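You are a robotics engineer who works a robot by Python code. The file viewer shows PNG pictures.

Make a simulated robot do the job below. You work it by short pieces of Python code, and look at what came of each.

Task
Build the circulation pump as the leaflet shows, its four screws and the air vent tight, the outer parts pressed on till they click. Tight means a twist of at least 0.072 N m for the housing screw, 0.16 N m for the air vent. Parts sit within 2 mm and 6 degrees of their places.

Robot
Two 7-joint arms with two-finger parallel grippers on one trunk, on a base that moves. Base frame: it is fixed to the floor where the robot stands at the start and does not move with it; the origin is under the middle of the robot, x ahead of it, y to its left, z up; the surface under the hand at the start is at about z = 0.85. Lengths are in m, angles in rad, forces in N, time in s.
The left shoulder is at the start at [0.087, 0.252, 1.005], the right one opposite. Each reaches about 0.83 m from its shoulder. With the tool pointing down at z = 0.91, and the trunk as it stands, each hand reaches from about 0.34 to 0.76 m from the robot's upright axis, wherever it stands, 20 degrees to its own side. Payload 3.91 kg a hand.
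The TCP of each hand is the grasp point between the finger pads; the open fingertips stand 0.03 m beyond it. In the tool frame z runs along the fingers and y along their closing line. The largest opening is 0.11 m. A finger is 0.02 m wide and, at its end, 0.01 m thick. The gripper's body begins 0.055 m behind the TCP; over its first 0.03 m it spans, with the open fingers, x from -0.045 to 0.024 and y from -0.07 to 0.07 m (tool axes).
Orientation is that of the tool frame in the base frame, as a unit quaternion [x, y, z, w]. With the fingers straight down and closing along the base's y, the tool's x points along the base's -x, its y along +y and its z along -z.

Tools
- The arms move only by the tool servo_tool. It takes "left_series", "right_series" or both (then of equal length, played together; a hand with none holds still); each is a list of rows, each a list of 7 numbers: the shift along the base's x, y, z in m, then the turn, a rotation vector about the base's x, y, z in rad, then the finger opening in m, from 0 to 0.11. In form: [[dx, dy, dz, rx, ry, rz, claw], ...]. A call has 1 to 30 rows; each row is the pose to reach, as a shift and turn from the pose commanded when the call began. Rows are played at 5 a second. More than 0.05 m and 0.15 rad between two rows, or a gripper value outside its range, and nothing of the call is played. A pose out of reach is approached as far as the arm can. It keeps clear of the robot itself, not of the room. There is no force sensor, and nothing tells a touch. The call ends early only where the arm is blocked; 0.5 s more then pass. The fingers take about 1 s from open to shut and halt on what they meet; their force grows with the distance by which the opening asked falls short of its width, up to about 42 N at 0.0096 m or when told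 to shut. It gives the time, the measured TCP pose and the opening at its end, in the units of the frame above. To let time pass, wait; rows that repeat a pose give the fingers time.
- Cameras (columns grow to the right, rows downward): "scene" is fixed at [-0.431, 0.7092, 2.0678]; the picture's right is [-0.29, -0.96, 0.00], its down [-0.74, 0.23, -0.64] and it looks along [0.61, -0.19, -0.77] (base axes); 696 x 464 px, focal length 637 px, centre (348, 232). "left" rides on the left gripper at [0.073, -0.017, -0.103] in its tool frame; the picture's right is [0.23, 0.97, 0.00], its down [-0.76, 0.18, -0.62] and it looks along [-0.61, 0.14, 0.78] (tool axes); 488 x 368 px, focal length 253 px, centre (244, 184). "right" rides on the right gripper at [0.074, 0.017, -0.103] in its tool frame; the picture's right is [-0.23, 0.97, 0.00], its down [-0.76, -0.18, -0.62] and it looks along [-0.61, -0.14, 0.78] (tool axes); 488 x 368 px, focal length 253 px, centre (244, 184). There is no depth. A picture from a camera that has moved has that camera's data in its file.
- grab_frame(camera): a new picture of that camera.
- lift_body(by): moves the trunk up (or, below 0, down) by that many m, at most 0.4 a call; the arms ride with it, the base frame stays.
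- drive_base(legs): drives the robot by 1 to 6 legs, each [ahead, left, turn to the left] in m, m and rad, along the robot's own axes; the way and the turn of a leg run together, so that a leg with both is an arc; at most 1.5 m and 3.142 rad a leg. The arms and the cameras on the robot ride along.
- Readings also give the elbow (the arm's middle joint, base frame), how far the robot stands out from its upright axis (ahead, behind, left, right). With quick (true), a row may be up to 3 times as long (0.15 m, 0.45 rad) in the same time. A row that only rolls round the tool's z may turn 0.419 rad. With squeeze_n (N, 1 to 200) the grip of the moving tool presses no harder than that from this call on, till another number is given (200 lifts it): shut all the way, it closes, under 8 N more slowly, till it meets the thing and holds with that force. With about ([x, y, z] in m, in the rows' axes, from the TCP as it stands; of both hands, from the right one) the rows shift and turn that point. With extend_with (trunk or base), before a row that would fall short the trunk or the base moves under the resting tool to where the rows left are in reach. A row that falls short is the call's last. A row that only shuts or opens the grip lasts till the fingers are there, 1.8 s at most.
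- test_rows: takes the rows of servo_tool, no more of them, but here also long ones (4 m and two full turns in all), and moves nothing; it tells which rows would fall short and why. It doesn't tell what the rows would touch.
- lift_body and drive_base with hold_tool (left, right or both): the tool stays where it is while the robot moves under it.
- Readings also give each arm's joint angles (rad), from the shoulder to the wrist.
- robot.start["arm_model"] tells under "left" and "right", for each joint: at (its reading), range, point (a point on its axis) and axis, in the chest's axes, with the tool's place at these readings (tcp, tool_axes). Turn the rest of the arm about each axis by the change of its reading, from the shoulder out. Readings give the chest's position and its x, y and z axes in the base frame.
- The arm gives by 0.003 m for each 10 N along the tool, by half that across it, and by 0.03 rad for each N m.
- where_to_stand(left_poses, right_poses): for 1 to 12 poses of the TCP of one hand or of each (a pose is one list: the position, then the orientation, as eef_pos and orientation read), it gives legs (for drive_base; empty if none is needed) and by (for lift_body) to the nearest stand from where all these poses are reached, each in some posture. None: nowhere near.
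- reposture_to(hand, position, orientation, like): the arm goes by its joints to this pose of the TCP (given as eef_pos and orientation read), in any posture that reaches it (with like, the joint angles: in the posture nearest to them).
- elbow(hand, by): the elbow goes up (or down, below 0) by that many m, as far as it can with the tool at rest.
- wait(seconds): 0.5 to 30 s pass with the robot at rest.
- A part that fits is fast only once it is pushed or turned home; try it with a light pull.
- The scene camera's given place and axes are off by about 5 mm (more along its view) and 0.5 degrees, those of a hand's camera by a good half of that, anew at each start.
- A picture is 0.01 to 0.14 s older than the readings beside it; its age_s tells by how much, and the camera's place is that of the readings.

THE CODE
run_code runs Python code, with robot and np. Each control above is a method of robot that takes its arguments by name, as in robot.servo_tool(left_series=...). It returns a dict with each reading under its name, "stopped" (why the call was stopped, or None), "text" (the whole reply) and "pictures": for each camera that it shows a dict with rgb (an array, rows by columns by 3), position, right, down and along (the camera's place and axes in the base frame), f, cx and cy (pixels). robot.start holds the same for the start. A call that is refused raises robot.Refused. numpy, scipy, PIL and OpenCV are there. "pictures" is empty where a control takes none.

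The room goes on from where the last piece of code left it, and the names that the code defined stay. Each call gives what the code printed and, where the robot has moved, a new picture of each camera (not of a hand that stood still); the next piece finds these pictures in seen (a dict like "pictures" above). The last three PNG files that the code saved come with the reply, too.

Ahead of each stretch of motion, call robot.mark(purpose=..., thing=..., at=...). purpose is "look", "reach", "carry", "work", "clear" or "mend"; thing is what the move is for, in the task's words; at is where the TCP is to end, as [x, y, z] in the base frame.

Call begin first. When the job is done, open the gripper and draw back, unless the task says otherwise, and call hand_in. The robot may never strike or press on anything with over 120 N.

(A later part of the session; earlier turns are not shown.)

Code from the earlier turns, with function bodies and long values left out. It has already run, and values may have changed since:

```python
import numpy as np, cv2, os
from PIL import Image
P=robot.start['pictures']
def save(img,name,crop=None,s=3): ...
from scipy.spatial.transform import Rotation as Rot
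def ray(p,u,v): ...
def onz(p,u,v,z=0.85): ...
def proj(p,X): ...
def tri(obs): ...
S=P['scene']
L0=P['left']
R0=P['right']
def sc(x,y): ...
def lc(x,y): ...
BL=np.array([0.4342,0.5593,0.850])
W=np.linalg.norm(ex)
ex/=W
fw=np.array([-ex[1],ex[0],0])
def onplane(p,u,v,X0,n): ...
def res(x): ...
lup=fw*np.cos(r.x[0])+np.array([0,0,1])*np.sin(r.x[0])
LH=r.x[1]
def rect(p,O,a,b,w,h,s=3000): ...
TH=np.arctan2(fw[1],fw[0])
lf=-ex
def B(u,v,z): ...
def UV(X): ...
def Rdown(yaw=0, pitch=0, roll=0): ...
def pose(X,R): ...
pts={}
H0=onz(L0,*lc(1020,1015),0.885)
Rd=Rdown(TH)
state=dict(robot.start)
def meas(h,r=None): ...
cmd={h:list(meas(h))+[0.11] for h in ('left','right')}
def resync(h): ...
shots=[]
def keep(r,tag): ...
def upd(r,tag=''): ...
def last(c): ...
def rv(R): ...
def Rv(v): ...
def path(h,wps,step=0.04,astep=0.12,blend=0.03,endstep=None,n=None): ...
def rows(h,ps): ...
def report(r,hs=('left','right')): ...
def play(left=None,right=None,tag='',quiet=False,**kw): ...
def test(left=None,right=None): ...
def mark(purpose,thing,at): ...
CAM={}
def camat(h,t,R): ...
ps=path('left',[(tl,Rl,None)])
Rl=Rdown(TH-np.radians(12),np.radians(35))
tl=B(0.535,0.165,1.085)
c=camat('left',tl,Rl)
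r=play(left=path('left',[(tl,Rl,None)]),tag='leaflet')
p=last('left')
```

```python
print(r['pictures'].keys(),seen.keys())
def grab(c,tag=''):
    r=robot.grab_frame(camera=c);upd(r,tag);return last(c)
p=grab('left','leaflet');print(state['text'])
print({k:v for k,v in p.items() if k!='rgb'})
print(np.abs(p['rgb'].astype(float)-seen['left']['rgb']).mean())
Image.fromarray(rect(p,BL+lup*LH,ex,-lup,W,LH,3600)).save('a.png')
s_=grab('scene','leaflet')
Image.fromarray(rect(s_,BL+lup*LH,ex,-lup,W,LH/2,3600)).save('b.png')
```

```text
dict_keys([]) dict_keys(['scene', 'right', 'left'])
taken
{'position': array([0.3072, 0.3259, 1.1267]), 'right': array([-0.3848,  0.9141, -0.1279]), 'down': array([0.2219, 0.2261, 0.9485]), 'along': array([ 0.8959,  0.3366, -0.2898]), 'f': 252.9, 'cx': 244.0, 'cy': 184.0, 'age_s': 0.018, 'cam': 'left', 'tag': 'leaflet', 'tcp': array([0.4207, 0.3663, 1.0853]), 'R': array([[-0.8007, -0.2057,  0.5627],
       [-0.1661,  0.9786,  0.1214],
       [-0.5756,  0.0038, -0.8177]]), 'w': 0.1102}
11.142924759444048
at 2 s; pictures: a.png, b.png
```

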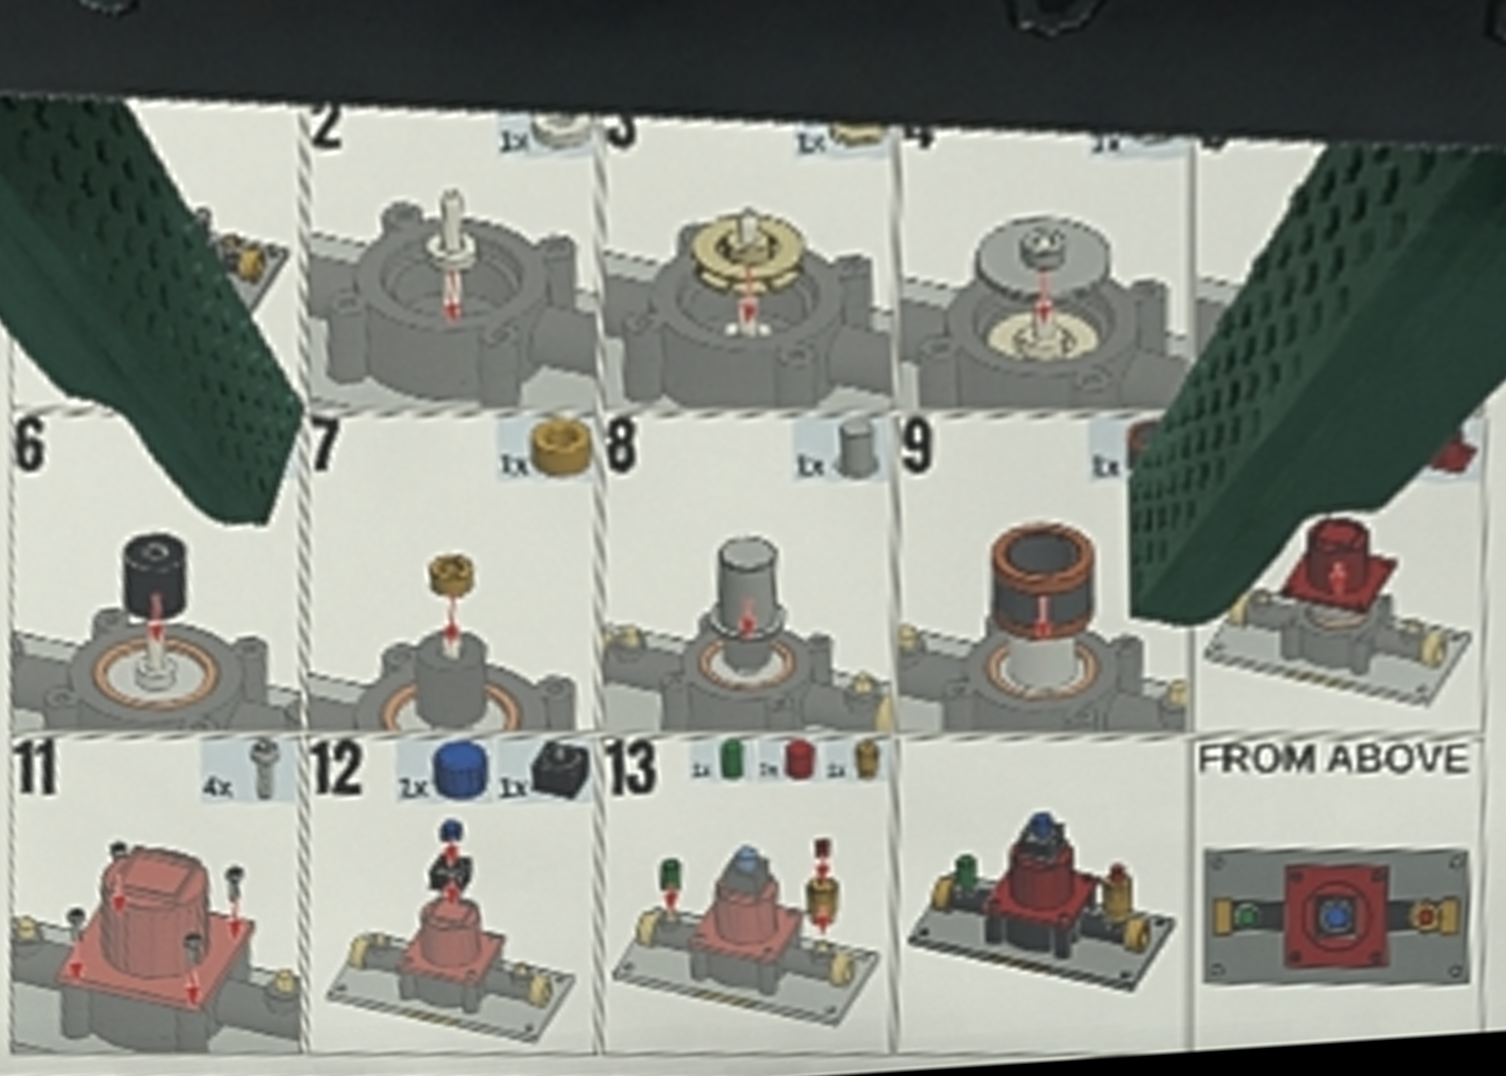

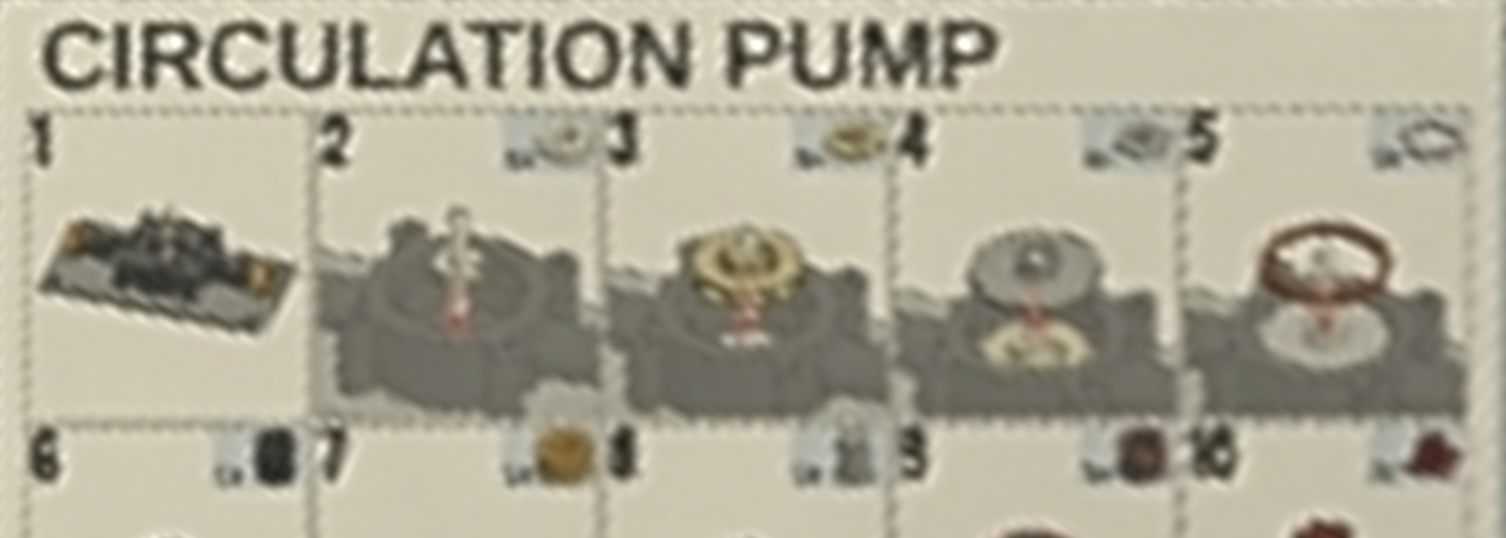

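```python
def top(p,u0=0.30,u1=1.05,v0=-0.45,v1=0.72,z=0.85,s=1200):
    return rect(p,B(u1,v1,z),-lf,-fw,v1-v0,u1-u0,s)
Image.fromarray(top(s_)).save('a.png')
Image.fromarray(top(R0)).save('b.png')
save(s_['rgb'],'c.png',(320,180,520,360),6)
```

```text
at 2 s; pictures: a.png, b.png, c.png
```

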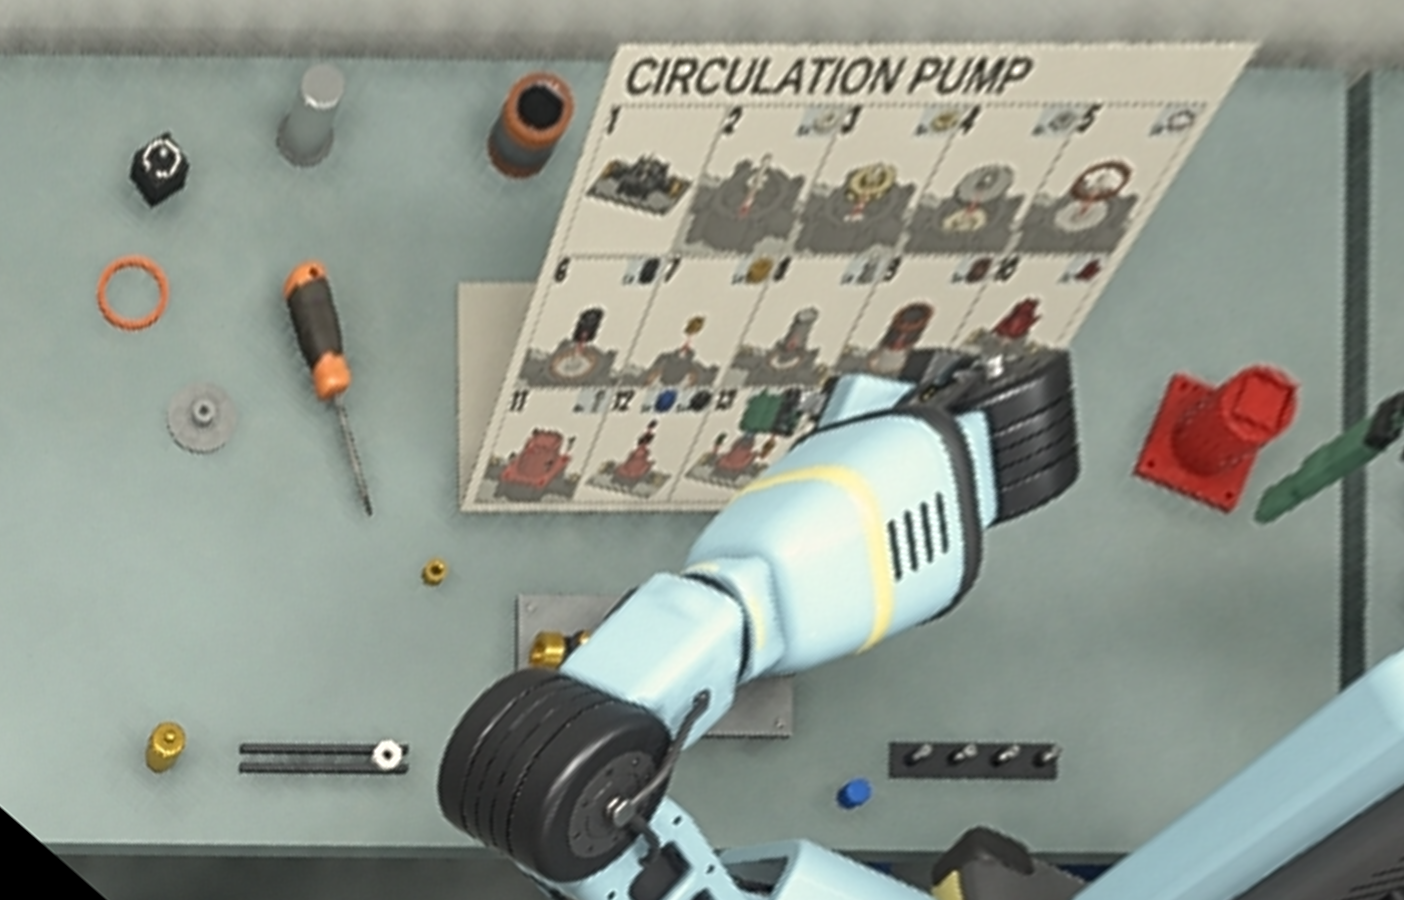

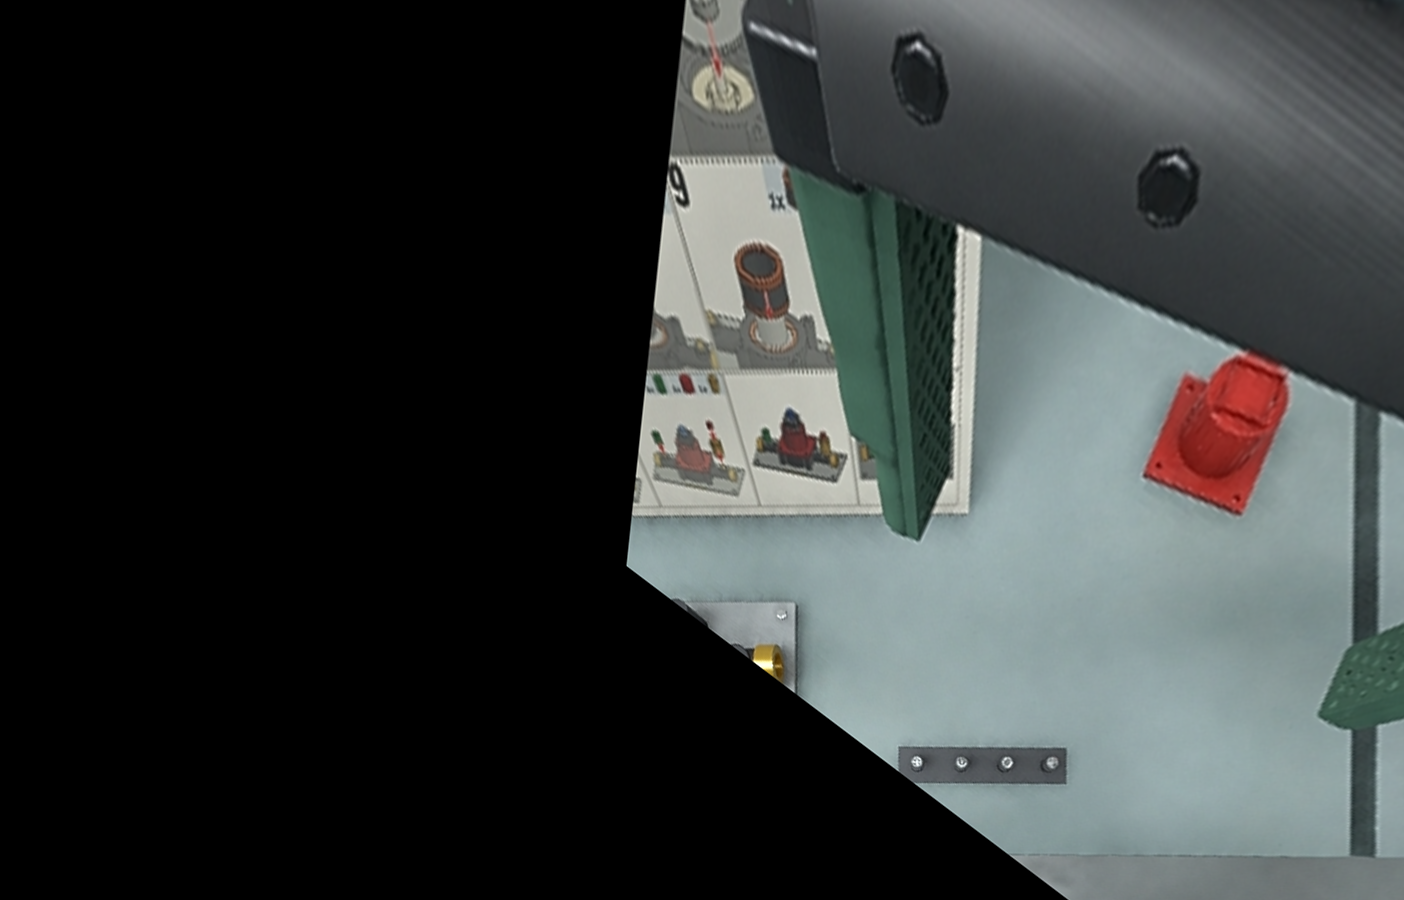

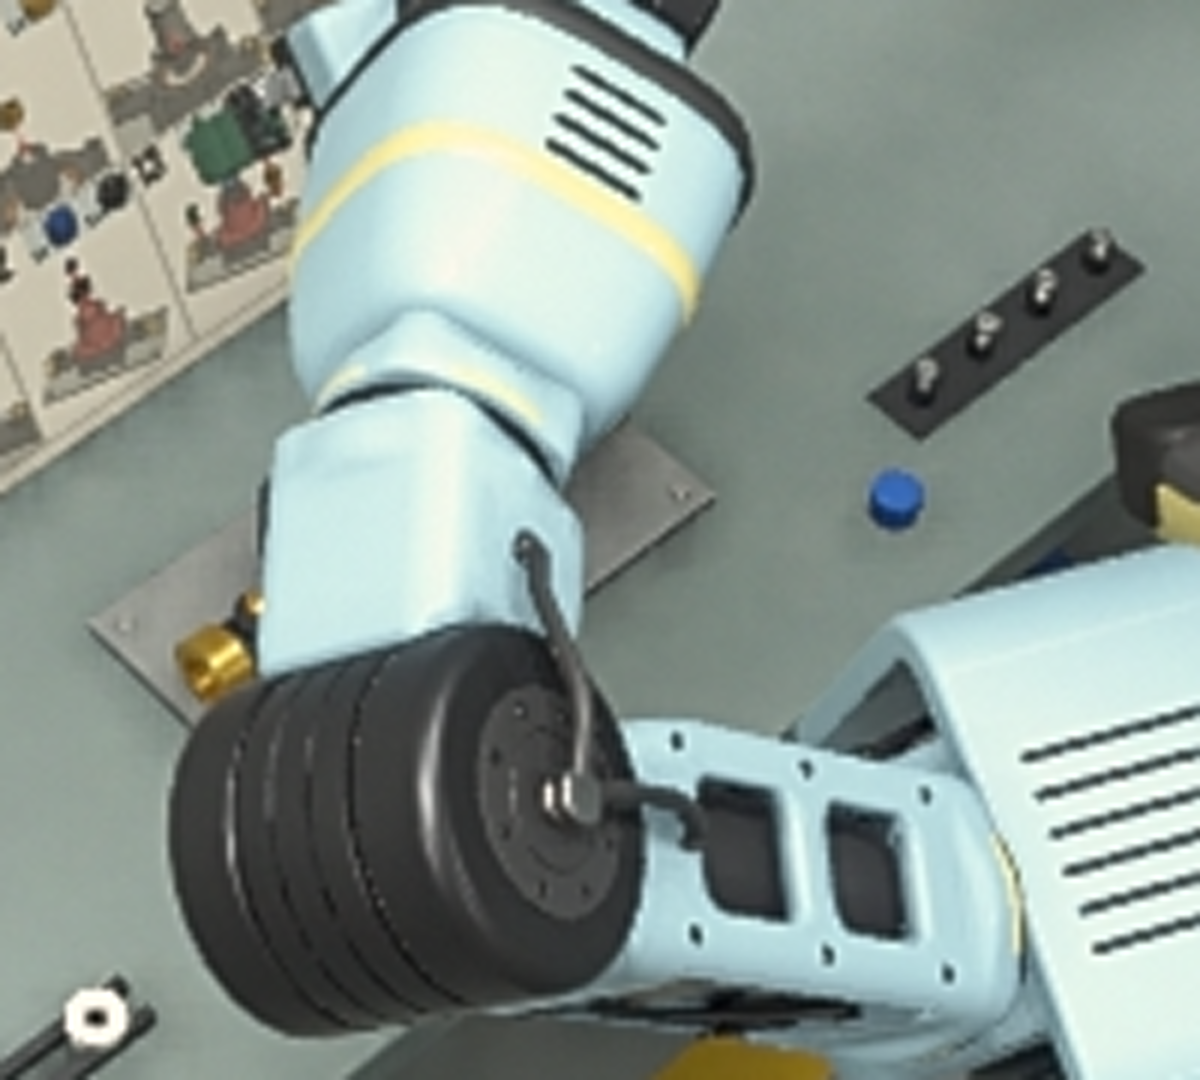

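```python
def show(p,name,crop=None,s=3,pts=(),lines=(),gain=1,flip=False,grid=0):
    a=p['rgb'].astype(np.float32)/255
    if gain!=1: a=a**(1/gain)
    a=(a*255).clip(0,255).astype(np.uint8)
    crop=crop or (0,0,a.shape[1],a.shape[0]);crop=[int(round(x)) for x in crop]
    crop=[max(crop[0],0),max(crop[1],0),min(crop[2],a.shape[1]),min(crop[3],a.shape[0])]
    a=cv2.resize(a[crop[1]:crop[3],crop[0]:crop[2]],None,fx=s,fy=s,interpolation=cv2.INTER_CUBIC)
    f=lambda uv:((np.asarray(uv)-crop[:2])*s-0.5)
    cols=[(255,0,0),(0,255,0),(0,128,255),(255,255,0),(255,0,255),(0,255,255)]
    for i,X in enumerate(pts):
        uv=f(proj(p,X) if len(X)==3 else X);cv2.drawMarker(a,tuple(int(round(x)) for x in uv),cols[i%6],cv2.MARKER_CROSS,10,1)
    for i,l in enumerate(lines):
        l=np.asarray(l);uv=f(proj(p,l) if l.shape[1]==3 else l);cv2.polylines(a,[np.round(uv*16).astype(np.int32)],False,cols[i%6],1,cv2.LINE_AA,4)
    if grid:
        for x in range((crop[0]//grid+1)*grid,crop[2],grid):
            X=int((x-crop[0])*s);cv2.line(a,(X,0),(X,8),(255,255,0),1);cv2.putText(a,str(x),(X-12,20),0,0.4,(255,255,0),1)
        for y in range((crop[1]//grid+1)*grid,crop[3],grid):
            Y=int((y-crop[1])*s);cv2.line(a,(0,Y),(8,Y),(255,255,0),1);cv2.putText(a,str(y),(10,Y+4),0,0.4,(255,255,0),1)
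    if name: Image.fromarray(a).save(name)
    return a
sq=lambda z:[[.33,.3,z],[.33,-.3,z],[-.32,-.3,z],[-.32,.3,z],[.33,.3,z]]
show(s_,'a.png',(200,200,696,464),3,lines=[sq(0),sq(0.2),[[0,0,0],[0,0,1]],[B(.34,.7,0),B(.34,-.4,0)]],gain=1.6)
show(s_,'b.png',(0,240,260,464),4,gain=1.6)
for z in (0,):
    print(UV(onz(s_,380,410,0)),UV(onz(s_,430,365,0)))
```

```text
[0.5135 0.1378 0.    ] [ 0.5201 -0.1133  0.    ]
at 2 s; pictures: a.png, b.png
```

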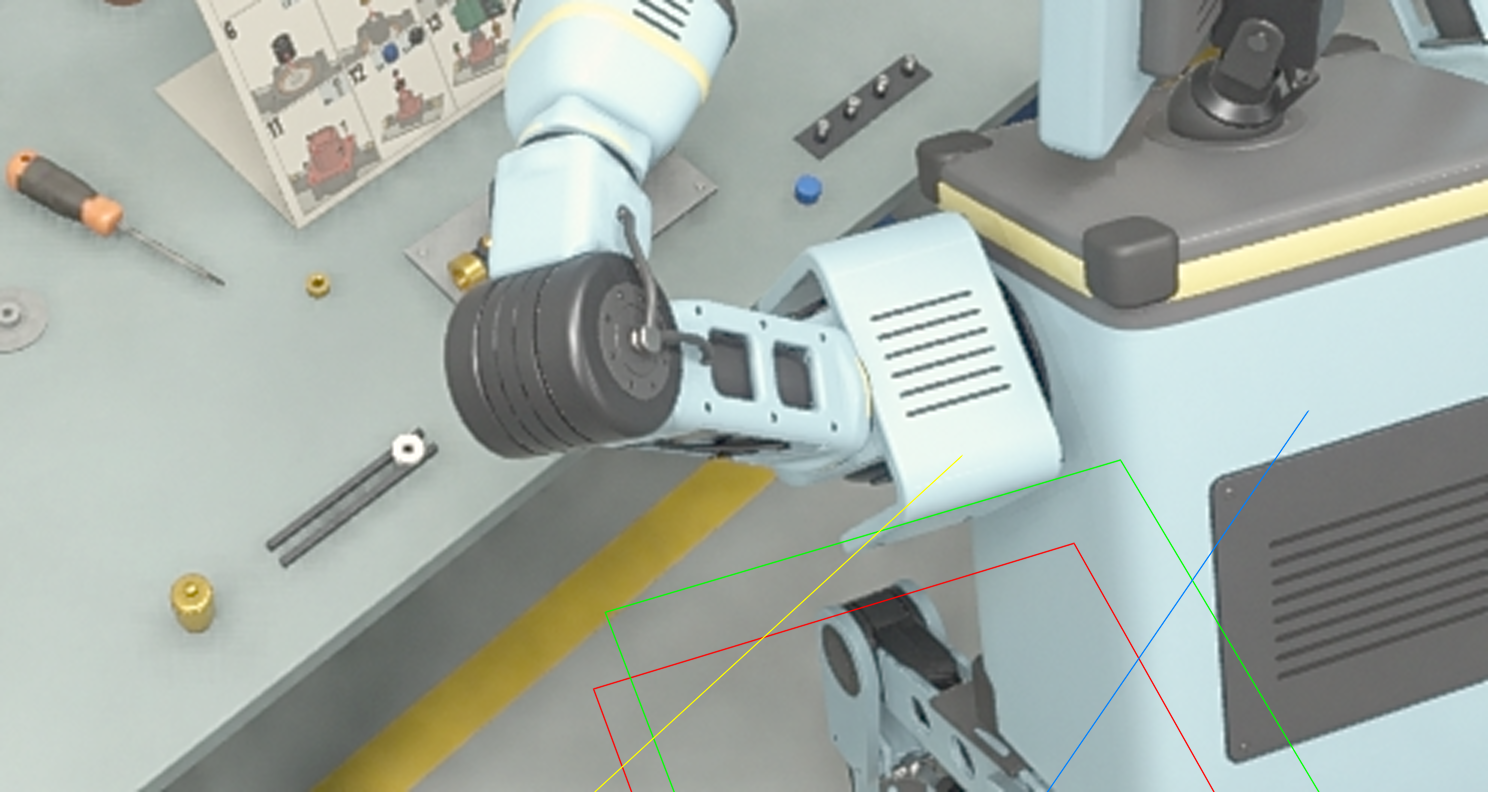

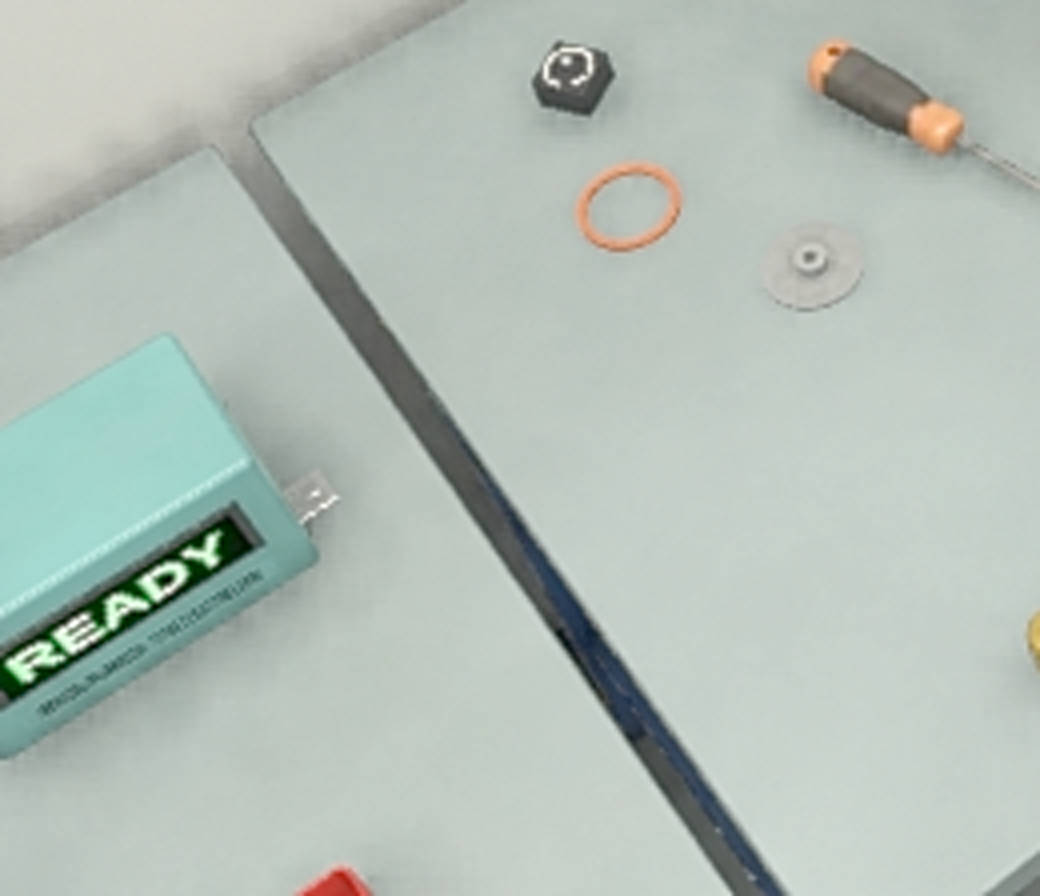

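```python
AM=robot.start['arm_model']
def chest(r=None):
    r=r or state
    return np.array(r['chest position'],float),np.array(r['chest axes'],float).T
def rodr(a,t):
    K=np.array([[0,-a[2],a[1]],[a[2],0,-a[0]],[-a[1],a[0],0]]);return np.eye(3)+np.sin(t)*K+(1-np.cos(t))*K@K
MOD={h:dict(at=np.array(m['at']),rng=np.array(m['range']),pt=np.array(m['point']),ax=np.array(m['axis'])/np.linalg.norm(m['axis'],axis=1)[:,None],tcp=np.array(m['tcp']),Rt=Rot.from_matrix(np.array(m['tool_axes']).T).as_matrix()) for h,m in AM.items()}
def fk(h,q,ch=None):
    m=MOD[h];t,R=ch or chest();t=t.copy();R=R.copy();J=[];A=[]
    for i in range(7):
        J.append(t+R@m['pt'][i]);A.append(R@m['ax'][i])
        Ri=rodr(m['ax'][i],q[i]-m['at'][i]);t=t+R@(m['pt'][i]-Ri@m['pt'][i]);R=R@Ri
    return t+R@m['tcp'],R@m['Rt'],np.array(J),np.array(A)
def ik(h,p,R,q0,ch=None,it=60,margin=0.02):
    q=np.array(q0,float);lo=MOD[h]['rng'][:,0]+margin;hi=MOD[h]['rng'][:,1]-margin
    q=np.clip(q,lo,hi)
    for k in range(it):
        t,Rq,J,A=fk(h,q,ch);e=np.r_[p-t,0.3*rv(R@Rq.T)]
        if np.linalg.norm(e)<2e-4: break
        Jm=np.r_[np.cross(A,t-J).T,0.3*A.T];free=np.ones(7,bool)
        for _ in range(3):
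            Jf=Jm*free;dq=Jf.T@np.linalg.solve(Jf@Jf.T+1e-4*np.eye(6),e)
            bad=((q<=lo+1e-6)&(dq<0))|((q>=hi-1e-6)&(dq>0))
            if not bad.any(): break
            free&=~bad
        dq*=min(1,0.3/max(np.abs(dq).max(),1e-9));q=np.clip(q+dq,lo,hi)
    return q,np.linalg.norm(e)
for h in ('left','right'):
    t,R,J,A=fk(h,state[h+'_joint angles']);print(t-meas(h)[0],rv(R@meas(h)[1].T),J[3],state[h+'_elbow']);print(np.linalg.norm(np.diff(np.r_[J,[t]],axis=0),axis=1))
for n,X in (('washer pre',B(.4176,.40,.96)),('washer',B(.4176,.40,.885)),('H',B(.4895,.173,.96)),('Hlow',B(.4895,.173,.91)),('rotor',B(.382,.267,.89))):
    for yaw in (0,TH,TH+0.5,TH+np.pi/2,TH-np.pi/2):
        q,e=ik('left',X,Rdown(yaw),state['left_joint angles']);print(n,round(np.degrees(yaw)),q,round(e,4),UV(fk('left',q)[2][3]))
test(left=path('left',[(B(.4176,.40,.97),Rdown(TH),0.05),(B(.4176,.40,.885),None,None)]))
print(onplane(s_,490,412,np.zeros(3),np.array([0,1.,0])))
for u in (0.95,1.0,1.05,1.1):
    print(u,robot.where_to_stand(left_poses=[pose(B(u,0.15,0.9),Rd)])['text'])
```

```text
[-0.0001  0.     -0.0002] [-0.0013 -0.0007  0.0003] [0.0459 0.4965 1.2269] [0.0448, 0.4965, 1.226]
[0.07   0.0999 0.2348 0.1028 0.2089 0.0551 0.135 ]
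[ 0.0011 -0.0001 -0.0005] [-0.0006 -0.0011 -0.0024] [ 0.3264 -0.1798  1.225 ] [0.327, -0.1777, 1.2301]
[0.07   0.0998 0.2349 0.1027 0.2089 0.055  0.1351]
washer pre 0 [ 1.7367  2.2919 -0.8777  2.1965  2.009  -1.6614  0.0284] 0.0 [0.131  0.5072 1.1096]
washer pre 24 [ 1.678   2.3252 -0.8651  2.1964  2.0312 -1.6116  0.4228] 0.0 [0.1271 0.5012 1.1242]
washer pre 53 [ 1.6021  2.3714 -0.8534  2.1966  2.0635 -1.5443  0.8883] 0.0002 [0.123  0.4919 1.1439]
washer pre 114 [ 1.4088  2.5017 -0.8451  2.1965  2.1669 -1.3649  1.8495] 0.0 [0.1183 0.4598 1.1964]
washer pre -66 [ 1.8741  2.2225 -0.9174  2.1967  1.9648 -1.7704 -1.075 ] 0.0 [0.1415 0.5177 1.0779]
washer 0 [ 1.6664  2.3213 -1.0992  2.286   1.8823 -1.3967  0.0212] 0.0 [0.1302 0.5036 1.1192]
washer 24 [ 1.6158  2.3395 -1.084   2.2859  1.9004 -1.3568  0.4263] 0.0 [0.1306 0.4991 1.1308]
washer 53 [ 1.5482  2.3653 -1.0657  2.2859  1.9267 -1.3023  0.9061] 0.0 [0.1318 0.4923 1.1465]
washer 114 [ 1.3682  2.4429 -1.0287  2.2861  2.011  -1.1505  1.909 ] 0.0001 [0.139  0.4692 1.1887]
washer -66 [ 1.7962  2.2796 -1.1432  2.2861  1.8407 -1.495  -1.1013] 0.0001 [0.1307 0.513  1.0904]
H 0 [ 0.6228  2.243   0.1646  2.2111  2.2134 -1.3005  0.6065] 0.0 [0.3128 0.4177 1.2147]
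H 24 [ 0.6362  2.3031  0.1185  2.2111  2.2529 -1.2493  0.9833] 0.0 [0.3052 0.4077 1.2291]
H 53 [ 0.6468  2.3828  0.0638  2.2111  2.3096 -1.1845  1.4238] 0.0 [0.2956 0.3928 1.2471]
H 114 [ 0.6505  2.5241 -0.0215  2.2115  2.4242 -1.0785  2.3757] 0.0002 [0.2801 0.3621 1.2753]
H -66 [ 0.5572  2.0911  0.3114  2.2112  2.1238 -1.4388 -0.4495] 0.0 [0.3332 0.438  1.1748]
Hlow 0 [ 0.5373  2.2     0.1239  2.2778  2.0849 -1.1943  0.674 ] 0.0001 [0.3323 0.4195 1.1993]
Hlow 24 [ 0.5476  2.2604  0.0822  2.2779  2.1235 -1.1384  1.0567] 0.0001 [0.3268 0.4091 1.2145]
Hlow 53 [ 0.5549  2.3501  0.0271  2.2778  2.1866 -1.0584  1.4972] 0.0 [0.319  0.3918 1.2356]
Hlow 114 [ 0.5521  2.505  -0.0567  2.278   2.3171 -0.9295  2.4437] 0.0 [0.3065 0.3569 1.2675]
Hlow -66 [ 0.4879  2.06    0.2445  2.2779  2.0052 -1.3298 -0.405 ] 0.0 [0.3457 0.4392 1.1611]
rotor 0 [ 1.6107  2.0442 -0.7889  2.4933  1.9731 -1.532   0.5385] 0.0305 [0.2151 0.5143 1.094 ]
rotor 24 [ 1.5047  2.0981 -0.7287  2.4933  1.994  -1.4598  0.9253] 0.0305 [0.2095 0.5078 1.116 ]
rotor 53 [ 1.3685  2.1865 -0.665   2.4933  2.0317 -1.3492  1.3721] 0.0305 [0.2022 0.4943 1.1494]
rotor 114 [ 1.082   2.4559 -0.6009  2.4933  2.1875 -1.0458  2.2491] 0.0306 [0.1924 0.4346 1.2355]
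rotor -66 [ 1.7961  1.9746 -0.9104  2.4933  1.9474 -1.6353 -0.5711] 0.0306 [0.2244 0.5205 1.0625]
every row is in reach
[0.2743 0.     0.0612]
0.95 legs: [[0.225, 0.15, 0.0], [0.0, 0.0, -0.262]]
by: 0.2
1.0 legs: [[0.225, 0.075, 0.0], [0.0, 0.0, -0.524]]
by: 0.2
1.05 legs: [[0.225, 0.075, 0.0], [0.0, 0.0, -0.524]]
by: 0.2
1.1 legs: None
by: None
at 2 s; pictures: scene
```

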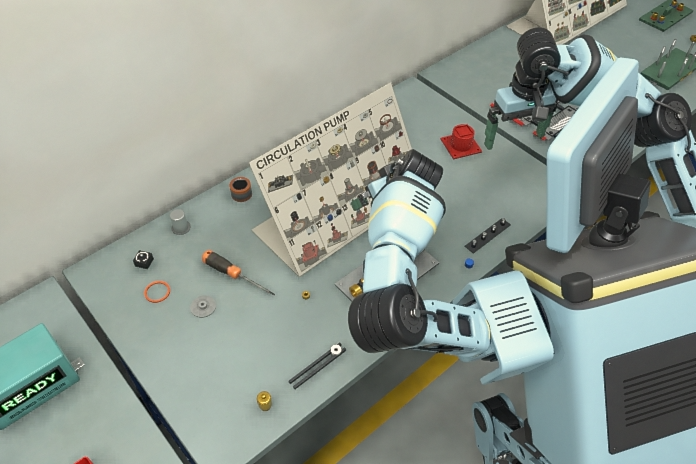

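```python
mark('reach','thrust washer (step 2)',B(.4176,.40,.885))
r=play(left=path('left',[(B(.4176,.40,.945),Rd,0.045)]))
print(state['left_elbow'])
p=grab('left','pre washer');s_=grab('scene','pre washer')
uv=proj(p,pts['washer']);print(uv)
show(p,'a.png',(uv[0]-60,uv[1]-45,uv[0]+120,uv[1]+75),7,pts=[pts['washer']],grid=10)
show(s_,'b.png',(300,180,520,380),5)
```

```text
left t 4.6 uvz [0.4156 0.3974 0.9466] err mm [-1.98 -2.64  1.6 ] rot err [-0.0015 -0.0024 -0.0039] w 0.0452 q [1.597, 2.375, -0.89, 2.225, 2.046, -1.497, 0.391]
[-0.0891, 0.5003, 1.1484]
[248.9423 109.0397]
at 5 s; pictures: scene, left, a.png, b.png
```

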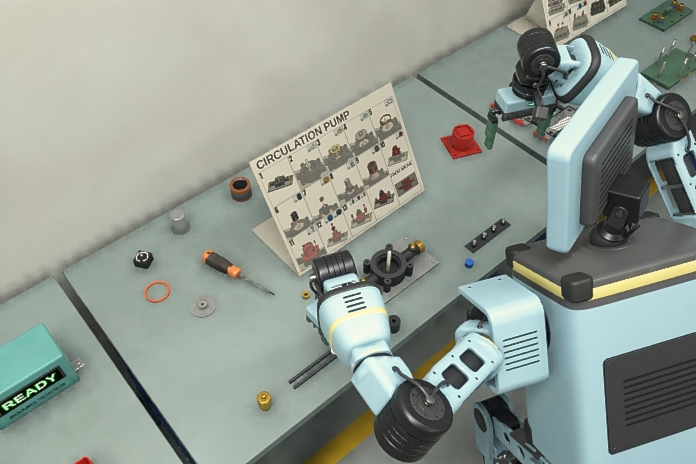

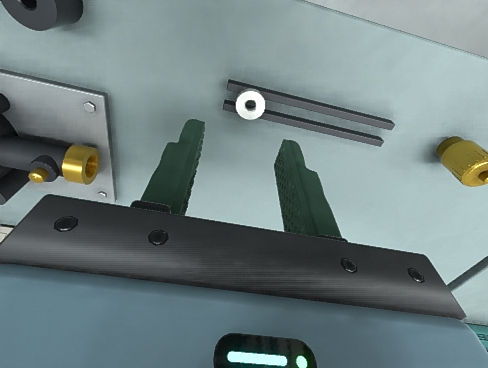

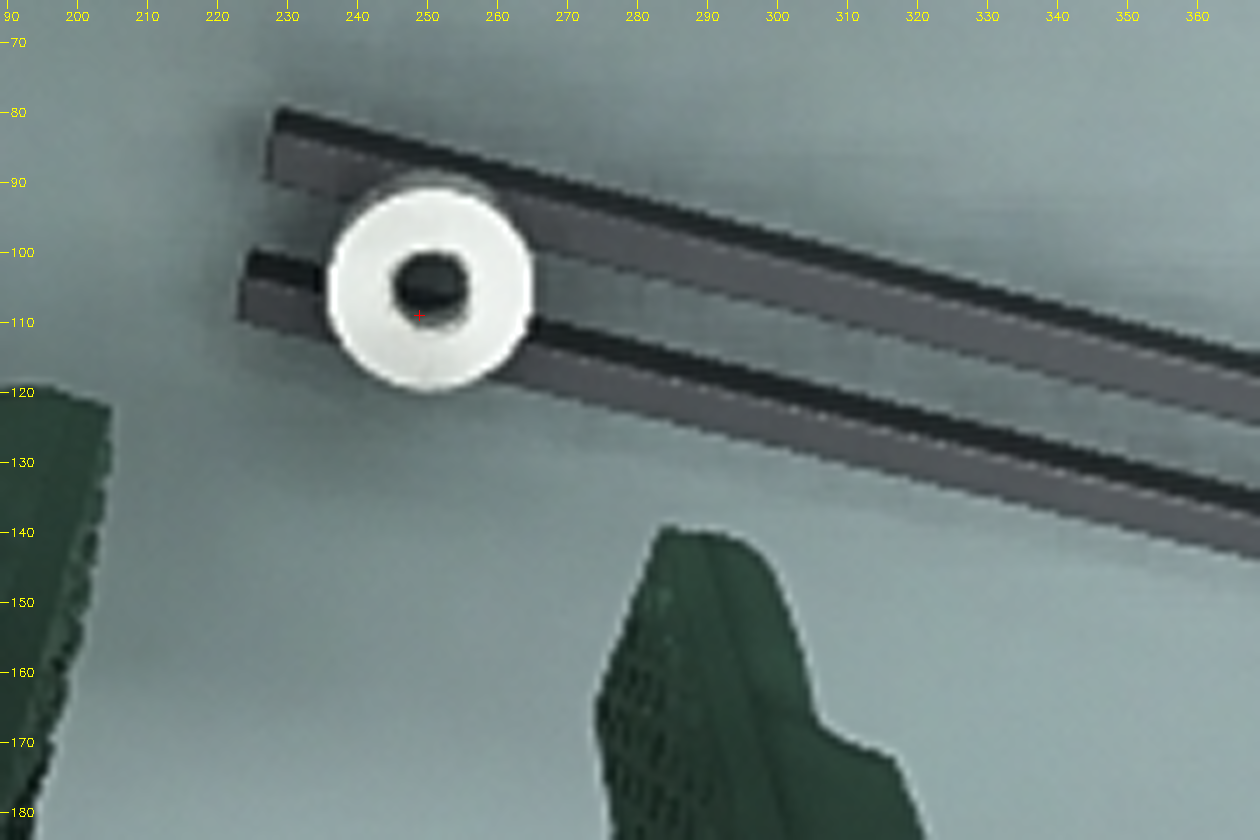

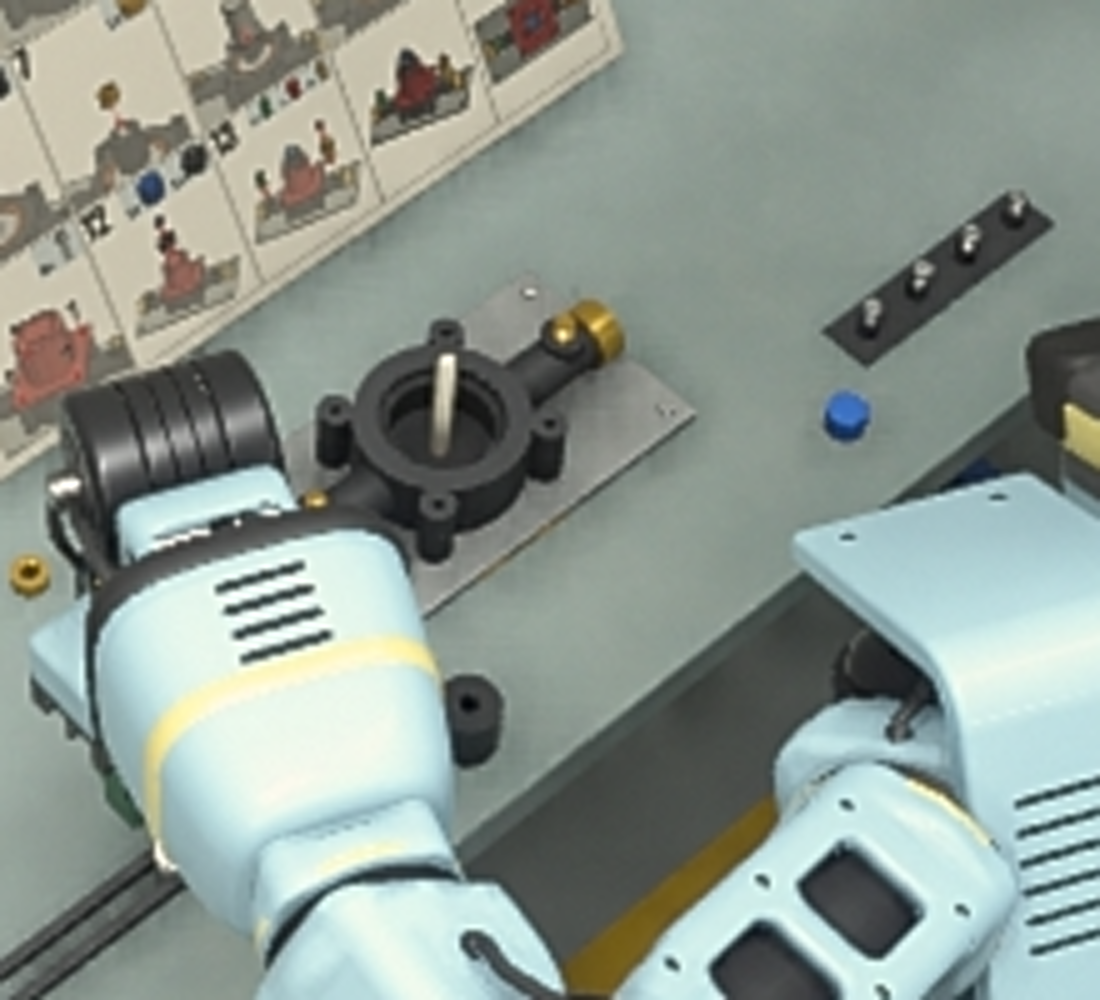

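```python
for s in shots:
    if s['cam']!='scene':
        print(s['cam'],s['tag'],s['R'].T@(s['position']-s['tcp']),(s['R'].T@np.c_[s['right'],s['down'],s['along']]).ravel())
print(repr(p['position']),p['right'].tolist(),state['left_eef_pos'],state['left_orientation'])
t,R,J,A=fk('left',state['left_joint angles']);print(t-meas('left')[0],state['chest position'],state['chest axes'])
print(state['text'])
g=[robot.grab_frame(camera='left') for i in range(3)]
print(g[0].keys())
for x in g: print(x['pictures']['left']['position'],np.abs(x['pictures']['left']['rgb'].astype(float)-p['rgb']).mean())
show(p,'a.png',(0,0,244,210),6,grid=10,gain=1.3)
show(p,'b.png',(244,0,488,260),5,grid=10,gain=1.3)
```

```text
right start [ 0.0727  0.0174 -0.1019] [-0.2284 -0.7601 -0.6083  0.9735 -0.1789 -0.142  -0.001  -0.6247  0.7809]
left start [ 0.0723 -0.0178 -0.1041] [ 0.2264 -0.7607 -0.6085  0.9741  0.1767  0.1415 -0.0001 -0.6247  0.7808]
left leaflet [ 0.0738 -0.016  -0.1026] [ 0.2299 -0.7612 -0.6064  0.9732  0.1792  0.144  -0.0009 -0.6233  0.7819]
left pre washer [ 0.0717 -0.0175 -0.1026] [ 0.2265 -0.7624 -0.6062  0.9739  0.1777  0.1406  0.0004 -0.6222  0.7828]
array([0.1594, 0.4873, 1.0491]) [-0.5998, 0.8, -0.0031] [0.2182, 0.532, 0.9466] [-0.206, 0.979, -0.001, 0.001]
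[ 0.0015  0.0001 -0.0001] [0.0707, -0.0005, 1.0155] [[0.8141, 0.0, -0.5808], [0.0, 1.0, 0.0], [0.5808, 0.0, 0.8141]]
taken
dict_keys(['stopped', 'text', 'taken', 'pictures'])
[0.1594 0.4873 1.0491] 5.784574349607983
[0.1594 0.4873 1.0491] 2.7261058891660728
[0.1594 0.4873 1.0491] 2.9541273164647186
at 5 s; pictures: a.png, b.png
```

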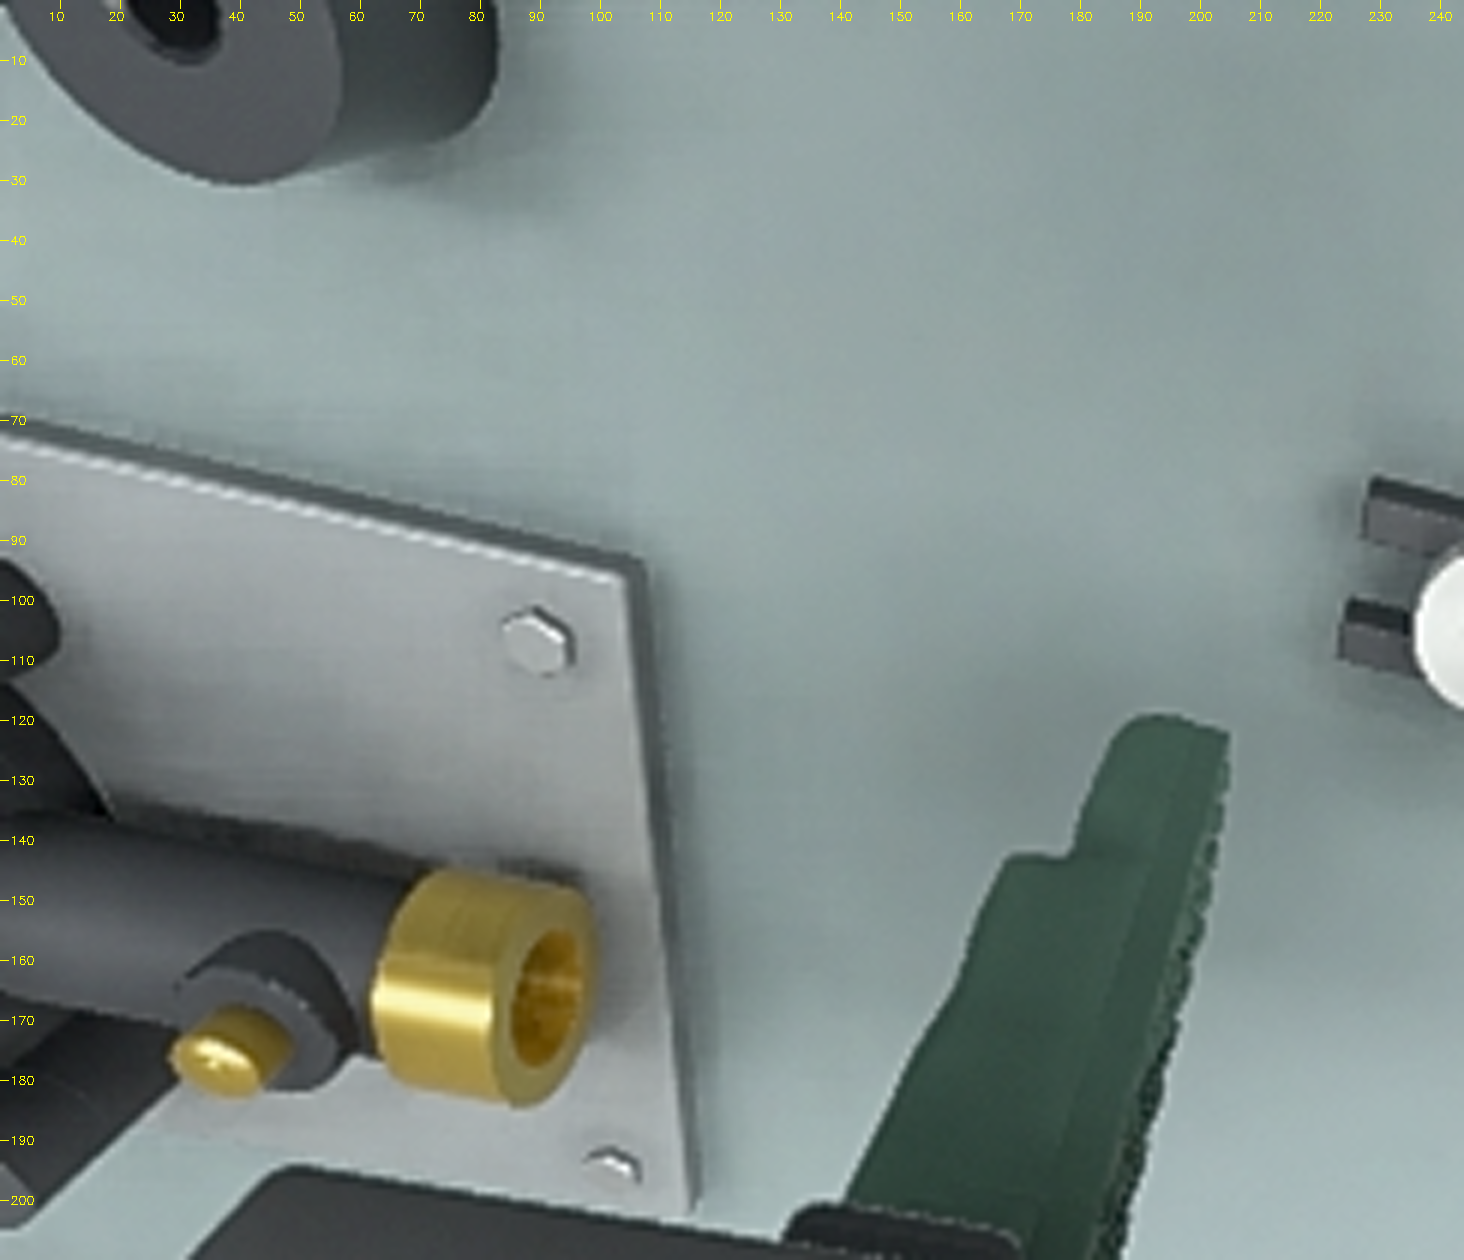

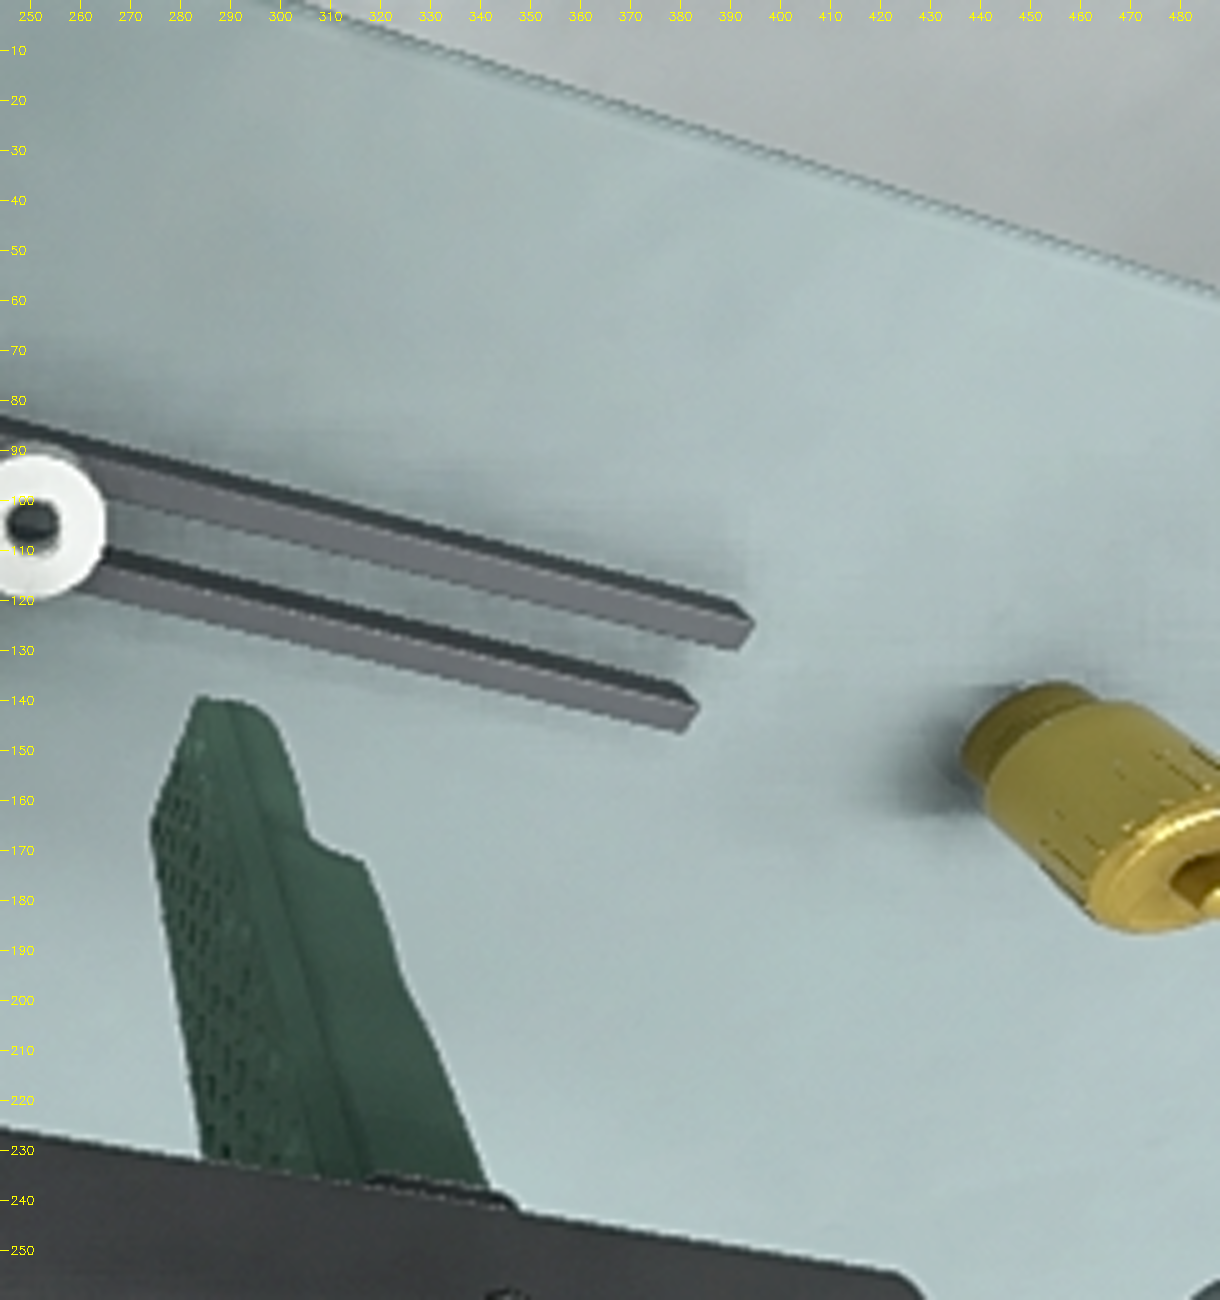

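```python
def mk(sg):
    o=np.array([0.073,-0.017*sg,-0.103]) if sg>0 else np.array([0.0735,0.017,-0.103])
    C=np.array([[0.2275*sg,-0.7612,-0.6072],[0.9738,0.1779*sg,0.1419*sg],[0,-0.6236,0.7818]])
    return o,Rot.from_matrix(C).as_matrix()
NOM={'left':mk(1),'right':mk(-1)}
def tcpof(s):
    o,C=NOM[s['cam']];Rc=Rot.from_matrix(np.c_[s['right'],s['down'],s['along']]).as_matrix();R=Rc@C.T
    return s['position']-R@o,R
for s,tt,RR in zip([x for x in shots if x['cam']=='left'],(robot.start['left_eef_pos'],tl,B(.4176,.40,.945)),(meas('left',robot.start)[1],Rl,Rd)):
    t,R=tcpof(s);print((t-tt)*1e3,rv(R@RR.T),(t-s['tcp'])*1e3)
def toolcam(h,m=None):
    o,C=m or NOM[h];return dict(position=o,right=C[:,0],down=C[:,1],along=C[:,2],f=252.9,cx=244.,cy=184.)
tc=toolcam('left');Y=np.array([0,1.,0])
for w,uvs in ((-.0452,[(205,122.3)]),(.0452,[(283.3,139.2),(274,164)])):
    for uv in uvs: print(onplane(tc,*uv,Y*w/2,Y))
def mosaic(ims,name,cols=None):
    cols=cols or len(ims);H=max(i.shape[0] for i in ims);Wd=max(i.shape[1] for i in ims)
    rows_=(len(ims)+cols-1)//cols;M=np.zeros((rows_*(H+4),cols*(Wd+4),3),np.uint8)
    for k,i in enumerate(ims): M[k//cols*(H+4):,k%cols*(Wd+4):][:i.shape[0],:i.shape[1]]=i
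    Image.fromarray(M).save(name)
Ls=[x for x in shots if x['cam']=='left']
mosaic([show(Ls[0],None,(115,95,165,165),12,grid=5,gain=1.6),show(Ls[0],None,(310,140,360,210),12,grid=5,gain=1.6)],'a.png')
mosaic([show(p,None,(170,110,220,180),12,grid=5,gain=1.6),show(p,None,(265,130,315,200),12,grid=5,gain=1.6)],'b.png')
for z in (0.85,0.856,0.858,0.86):
    print(z,[UV(onz(p,*uv,z))[:2] for uv in ((228.7,79.3),(227.7,83),(227,89.3),(223.3,103.5),(222.7,109.5),(395.3,124.6),(391.5,130.3),(384,141.4),(380.5,146.8),(390.3,119.6))])
```

```text
[ 0.829  -0.7982  1.2085] [ 0.0004 -0.0014 -0.0012] [ 0.829  -0.7982  1.2085]
[-1.736  -0.8249 -0.5197] [ 0.0034 -0.0013  0.0005] [-0.7115  1.1121 -0.8197]
[ 0.606  -3.3019  1.0474] [-0.0029 -0.0013 -0.0048] [ 1.3375 -0.0835 -0.5526]
[ 0.0235 -0.0226 -0.0018]
[0.0069 0.0226 0.032 ]
[-0.0116  0.0226  0.0323]
0.85 [array([0.4023, 0.3813]), array([0.4051, 0.381 ]), array([0.4099, 0.3814]), array([0.4216, 0.3805]), array([0.4267, 0.3809]), array([0.407 , 0.5256]), array([0.4124, 0.5255]), array([0.4235, 0.5252]), array([0.4291, 0.5252]), array([0.4039, 0.5189])]
0.856 [array([0.4005, 0.3813]), array([0.4033, 0.381 ]), array([0.4079, 0.3814]), array([0.4193, 0.3805]), array([0.4242, 0.3809]), array([0.4051, 0.5212]), array([0.4104, 0.5211]), array([0.4211, 0.5208]), array([0.4266, 0.5208]), array([0.4021, 0.5147])]
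0.858 [array([0.3999, 0.3813]), array([0.4027, 0.381 ]), array([0.4073, 0.3813]), array([0.4185, 0.3805]), array([0.4233, 0.3809]), array([0.4045, 0.5197]), array([0.4097, 0.5196]), array([0.4203, 0.5194]), array([0.4257, 0.5194]), array([0.4015, 0.5133])]
0.86 [array([0.3994, 0.3812]), array([0.4021, 0.381 ]), array([0.4066, 0.3813]), array([0.4177, 0.3805]), array([0.4225, 0.3809]), array([0.4038, 0.5183]), array([0.409 , 0.5182]), array([0.4195, 0.5179]), array([0.4249, 0.5179]), array([0.4009, 0.5119])]
at 5 s; pictures: a.png, b.png
```

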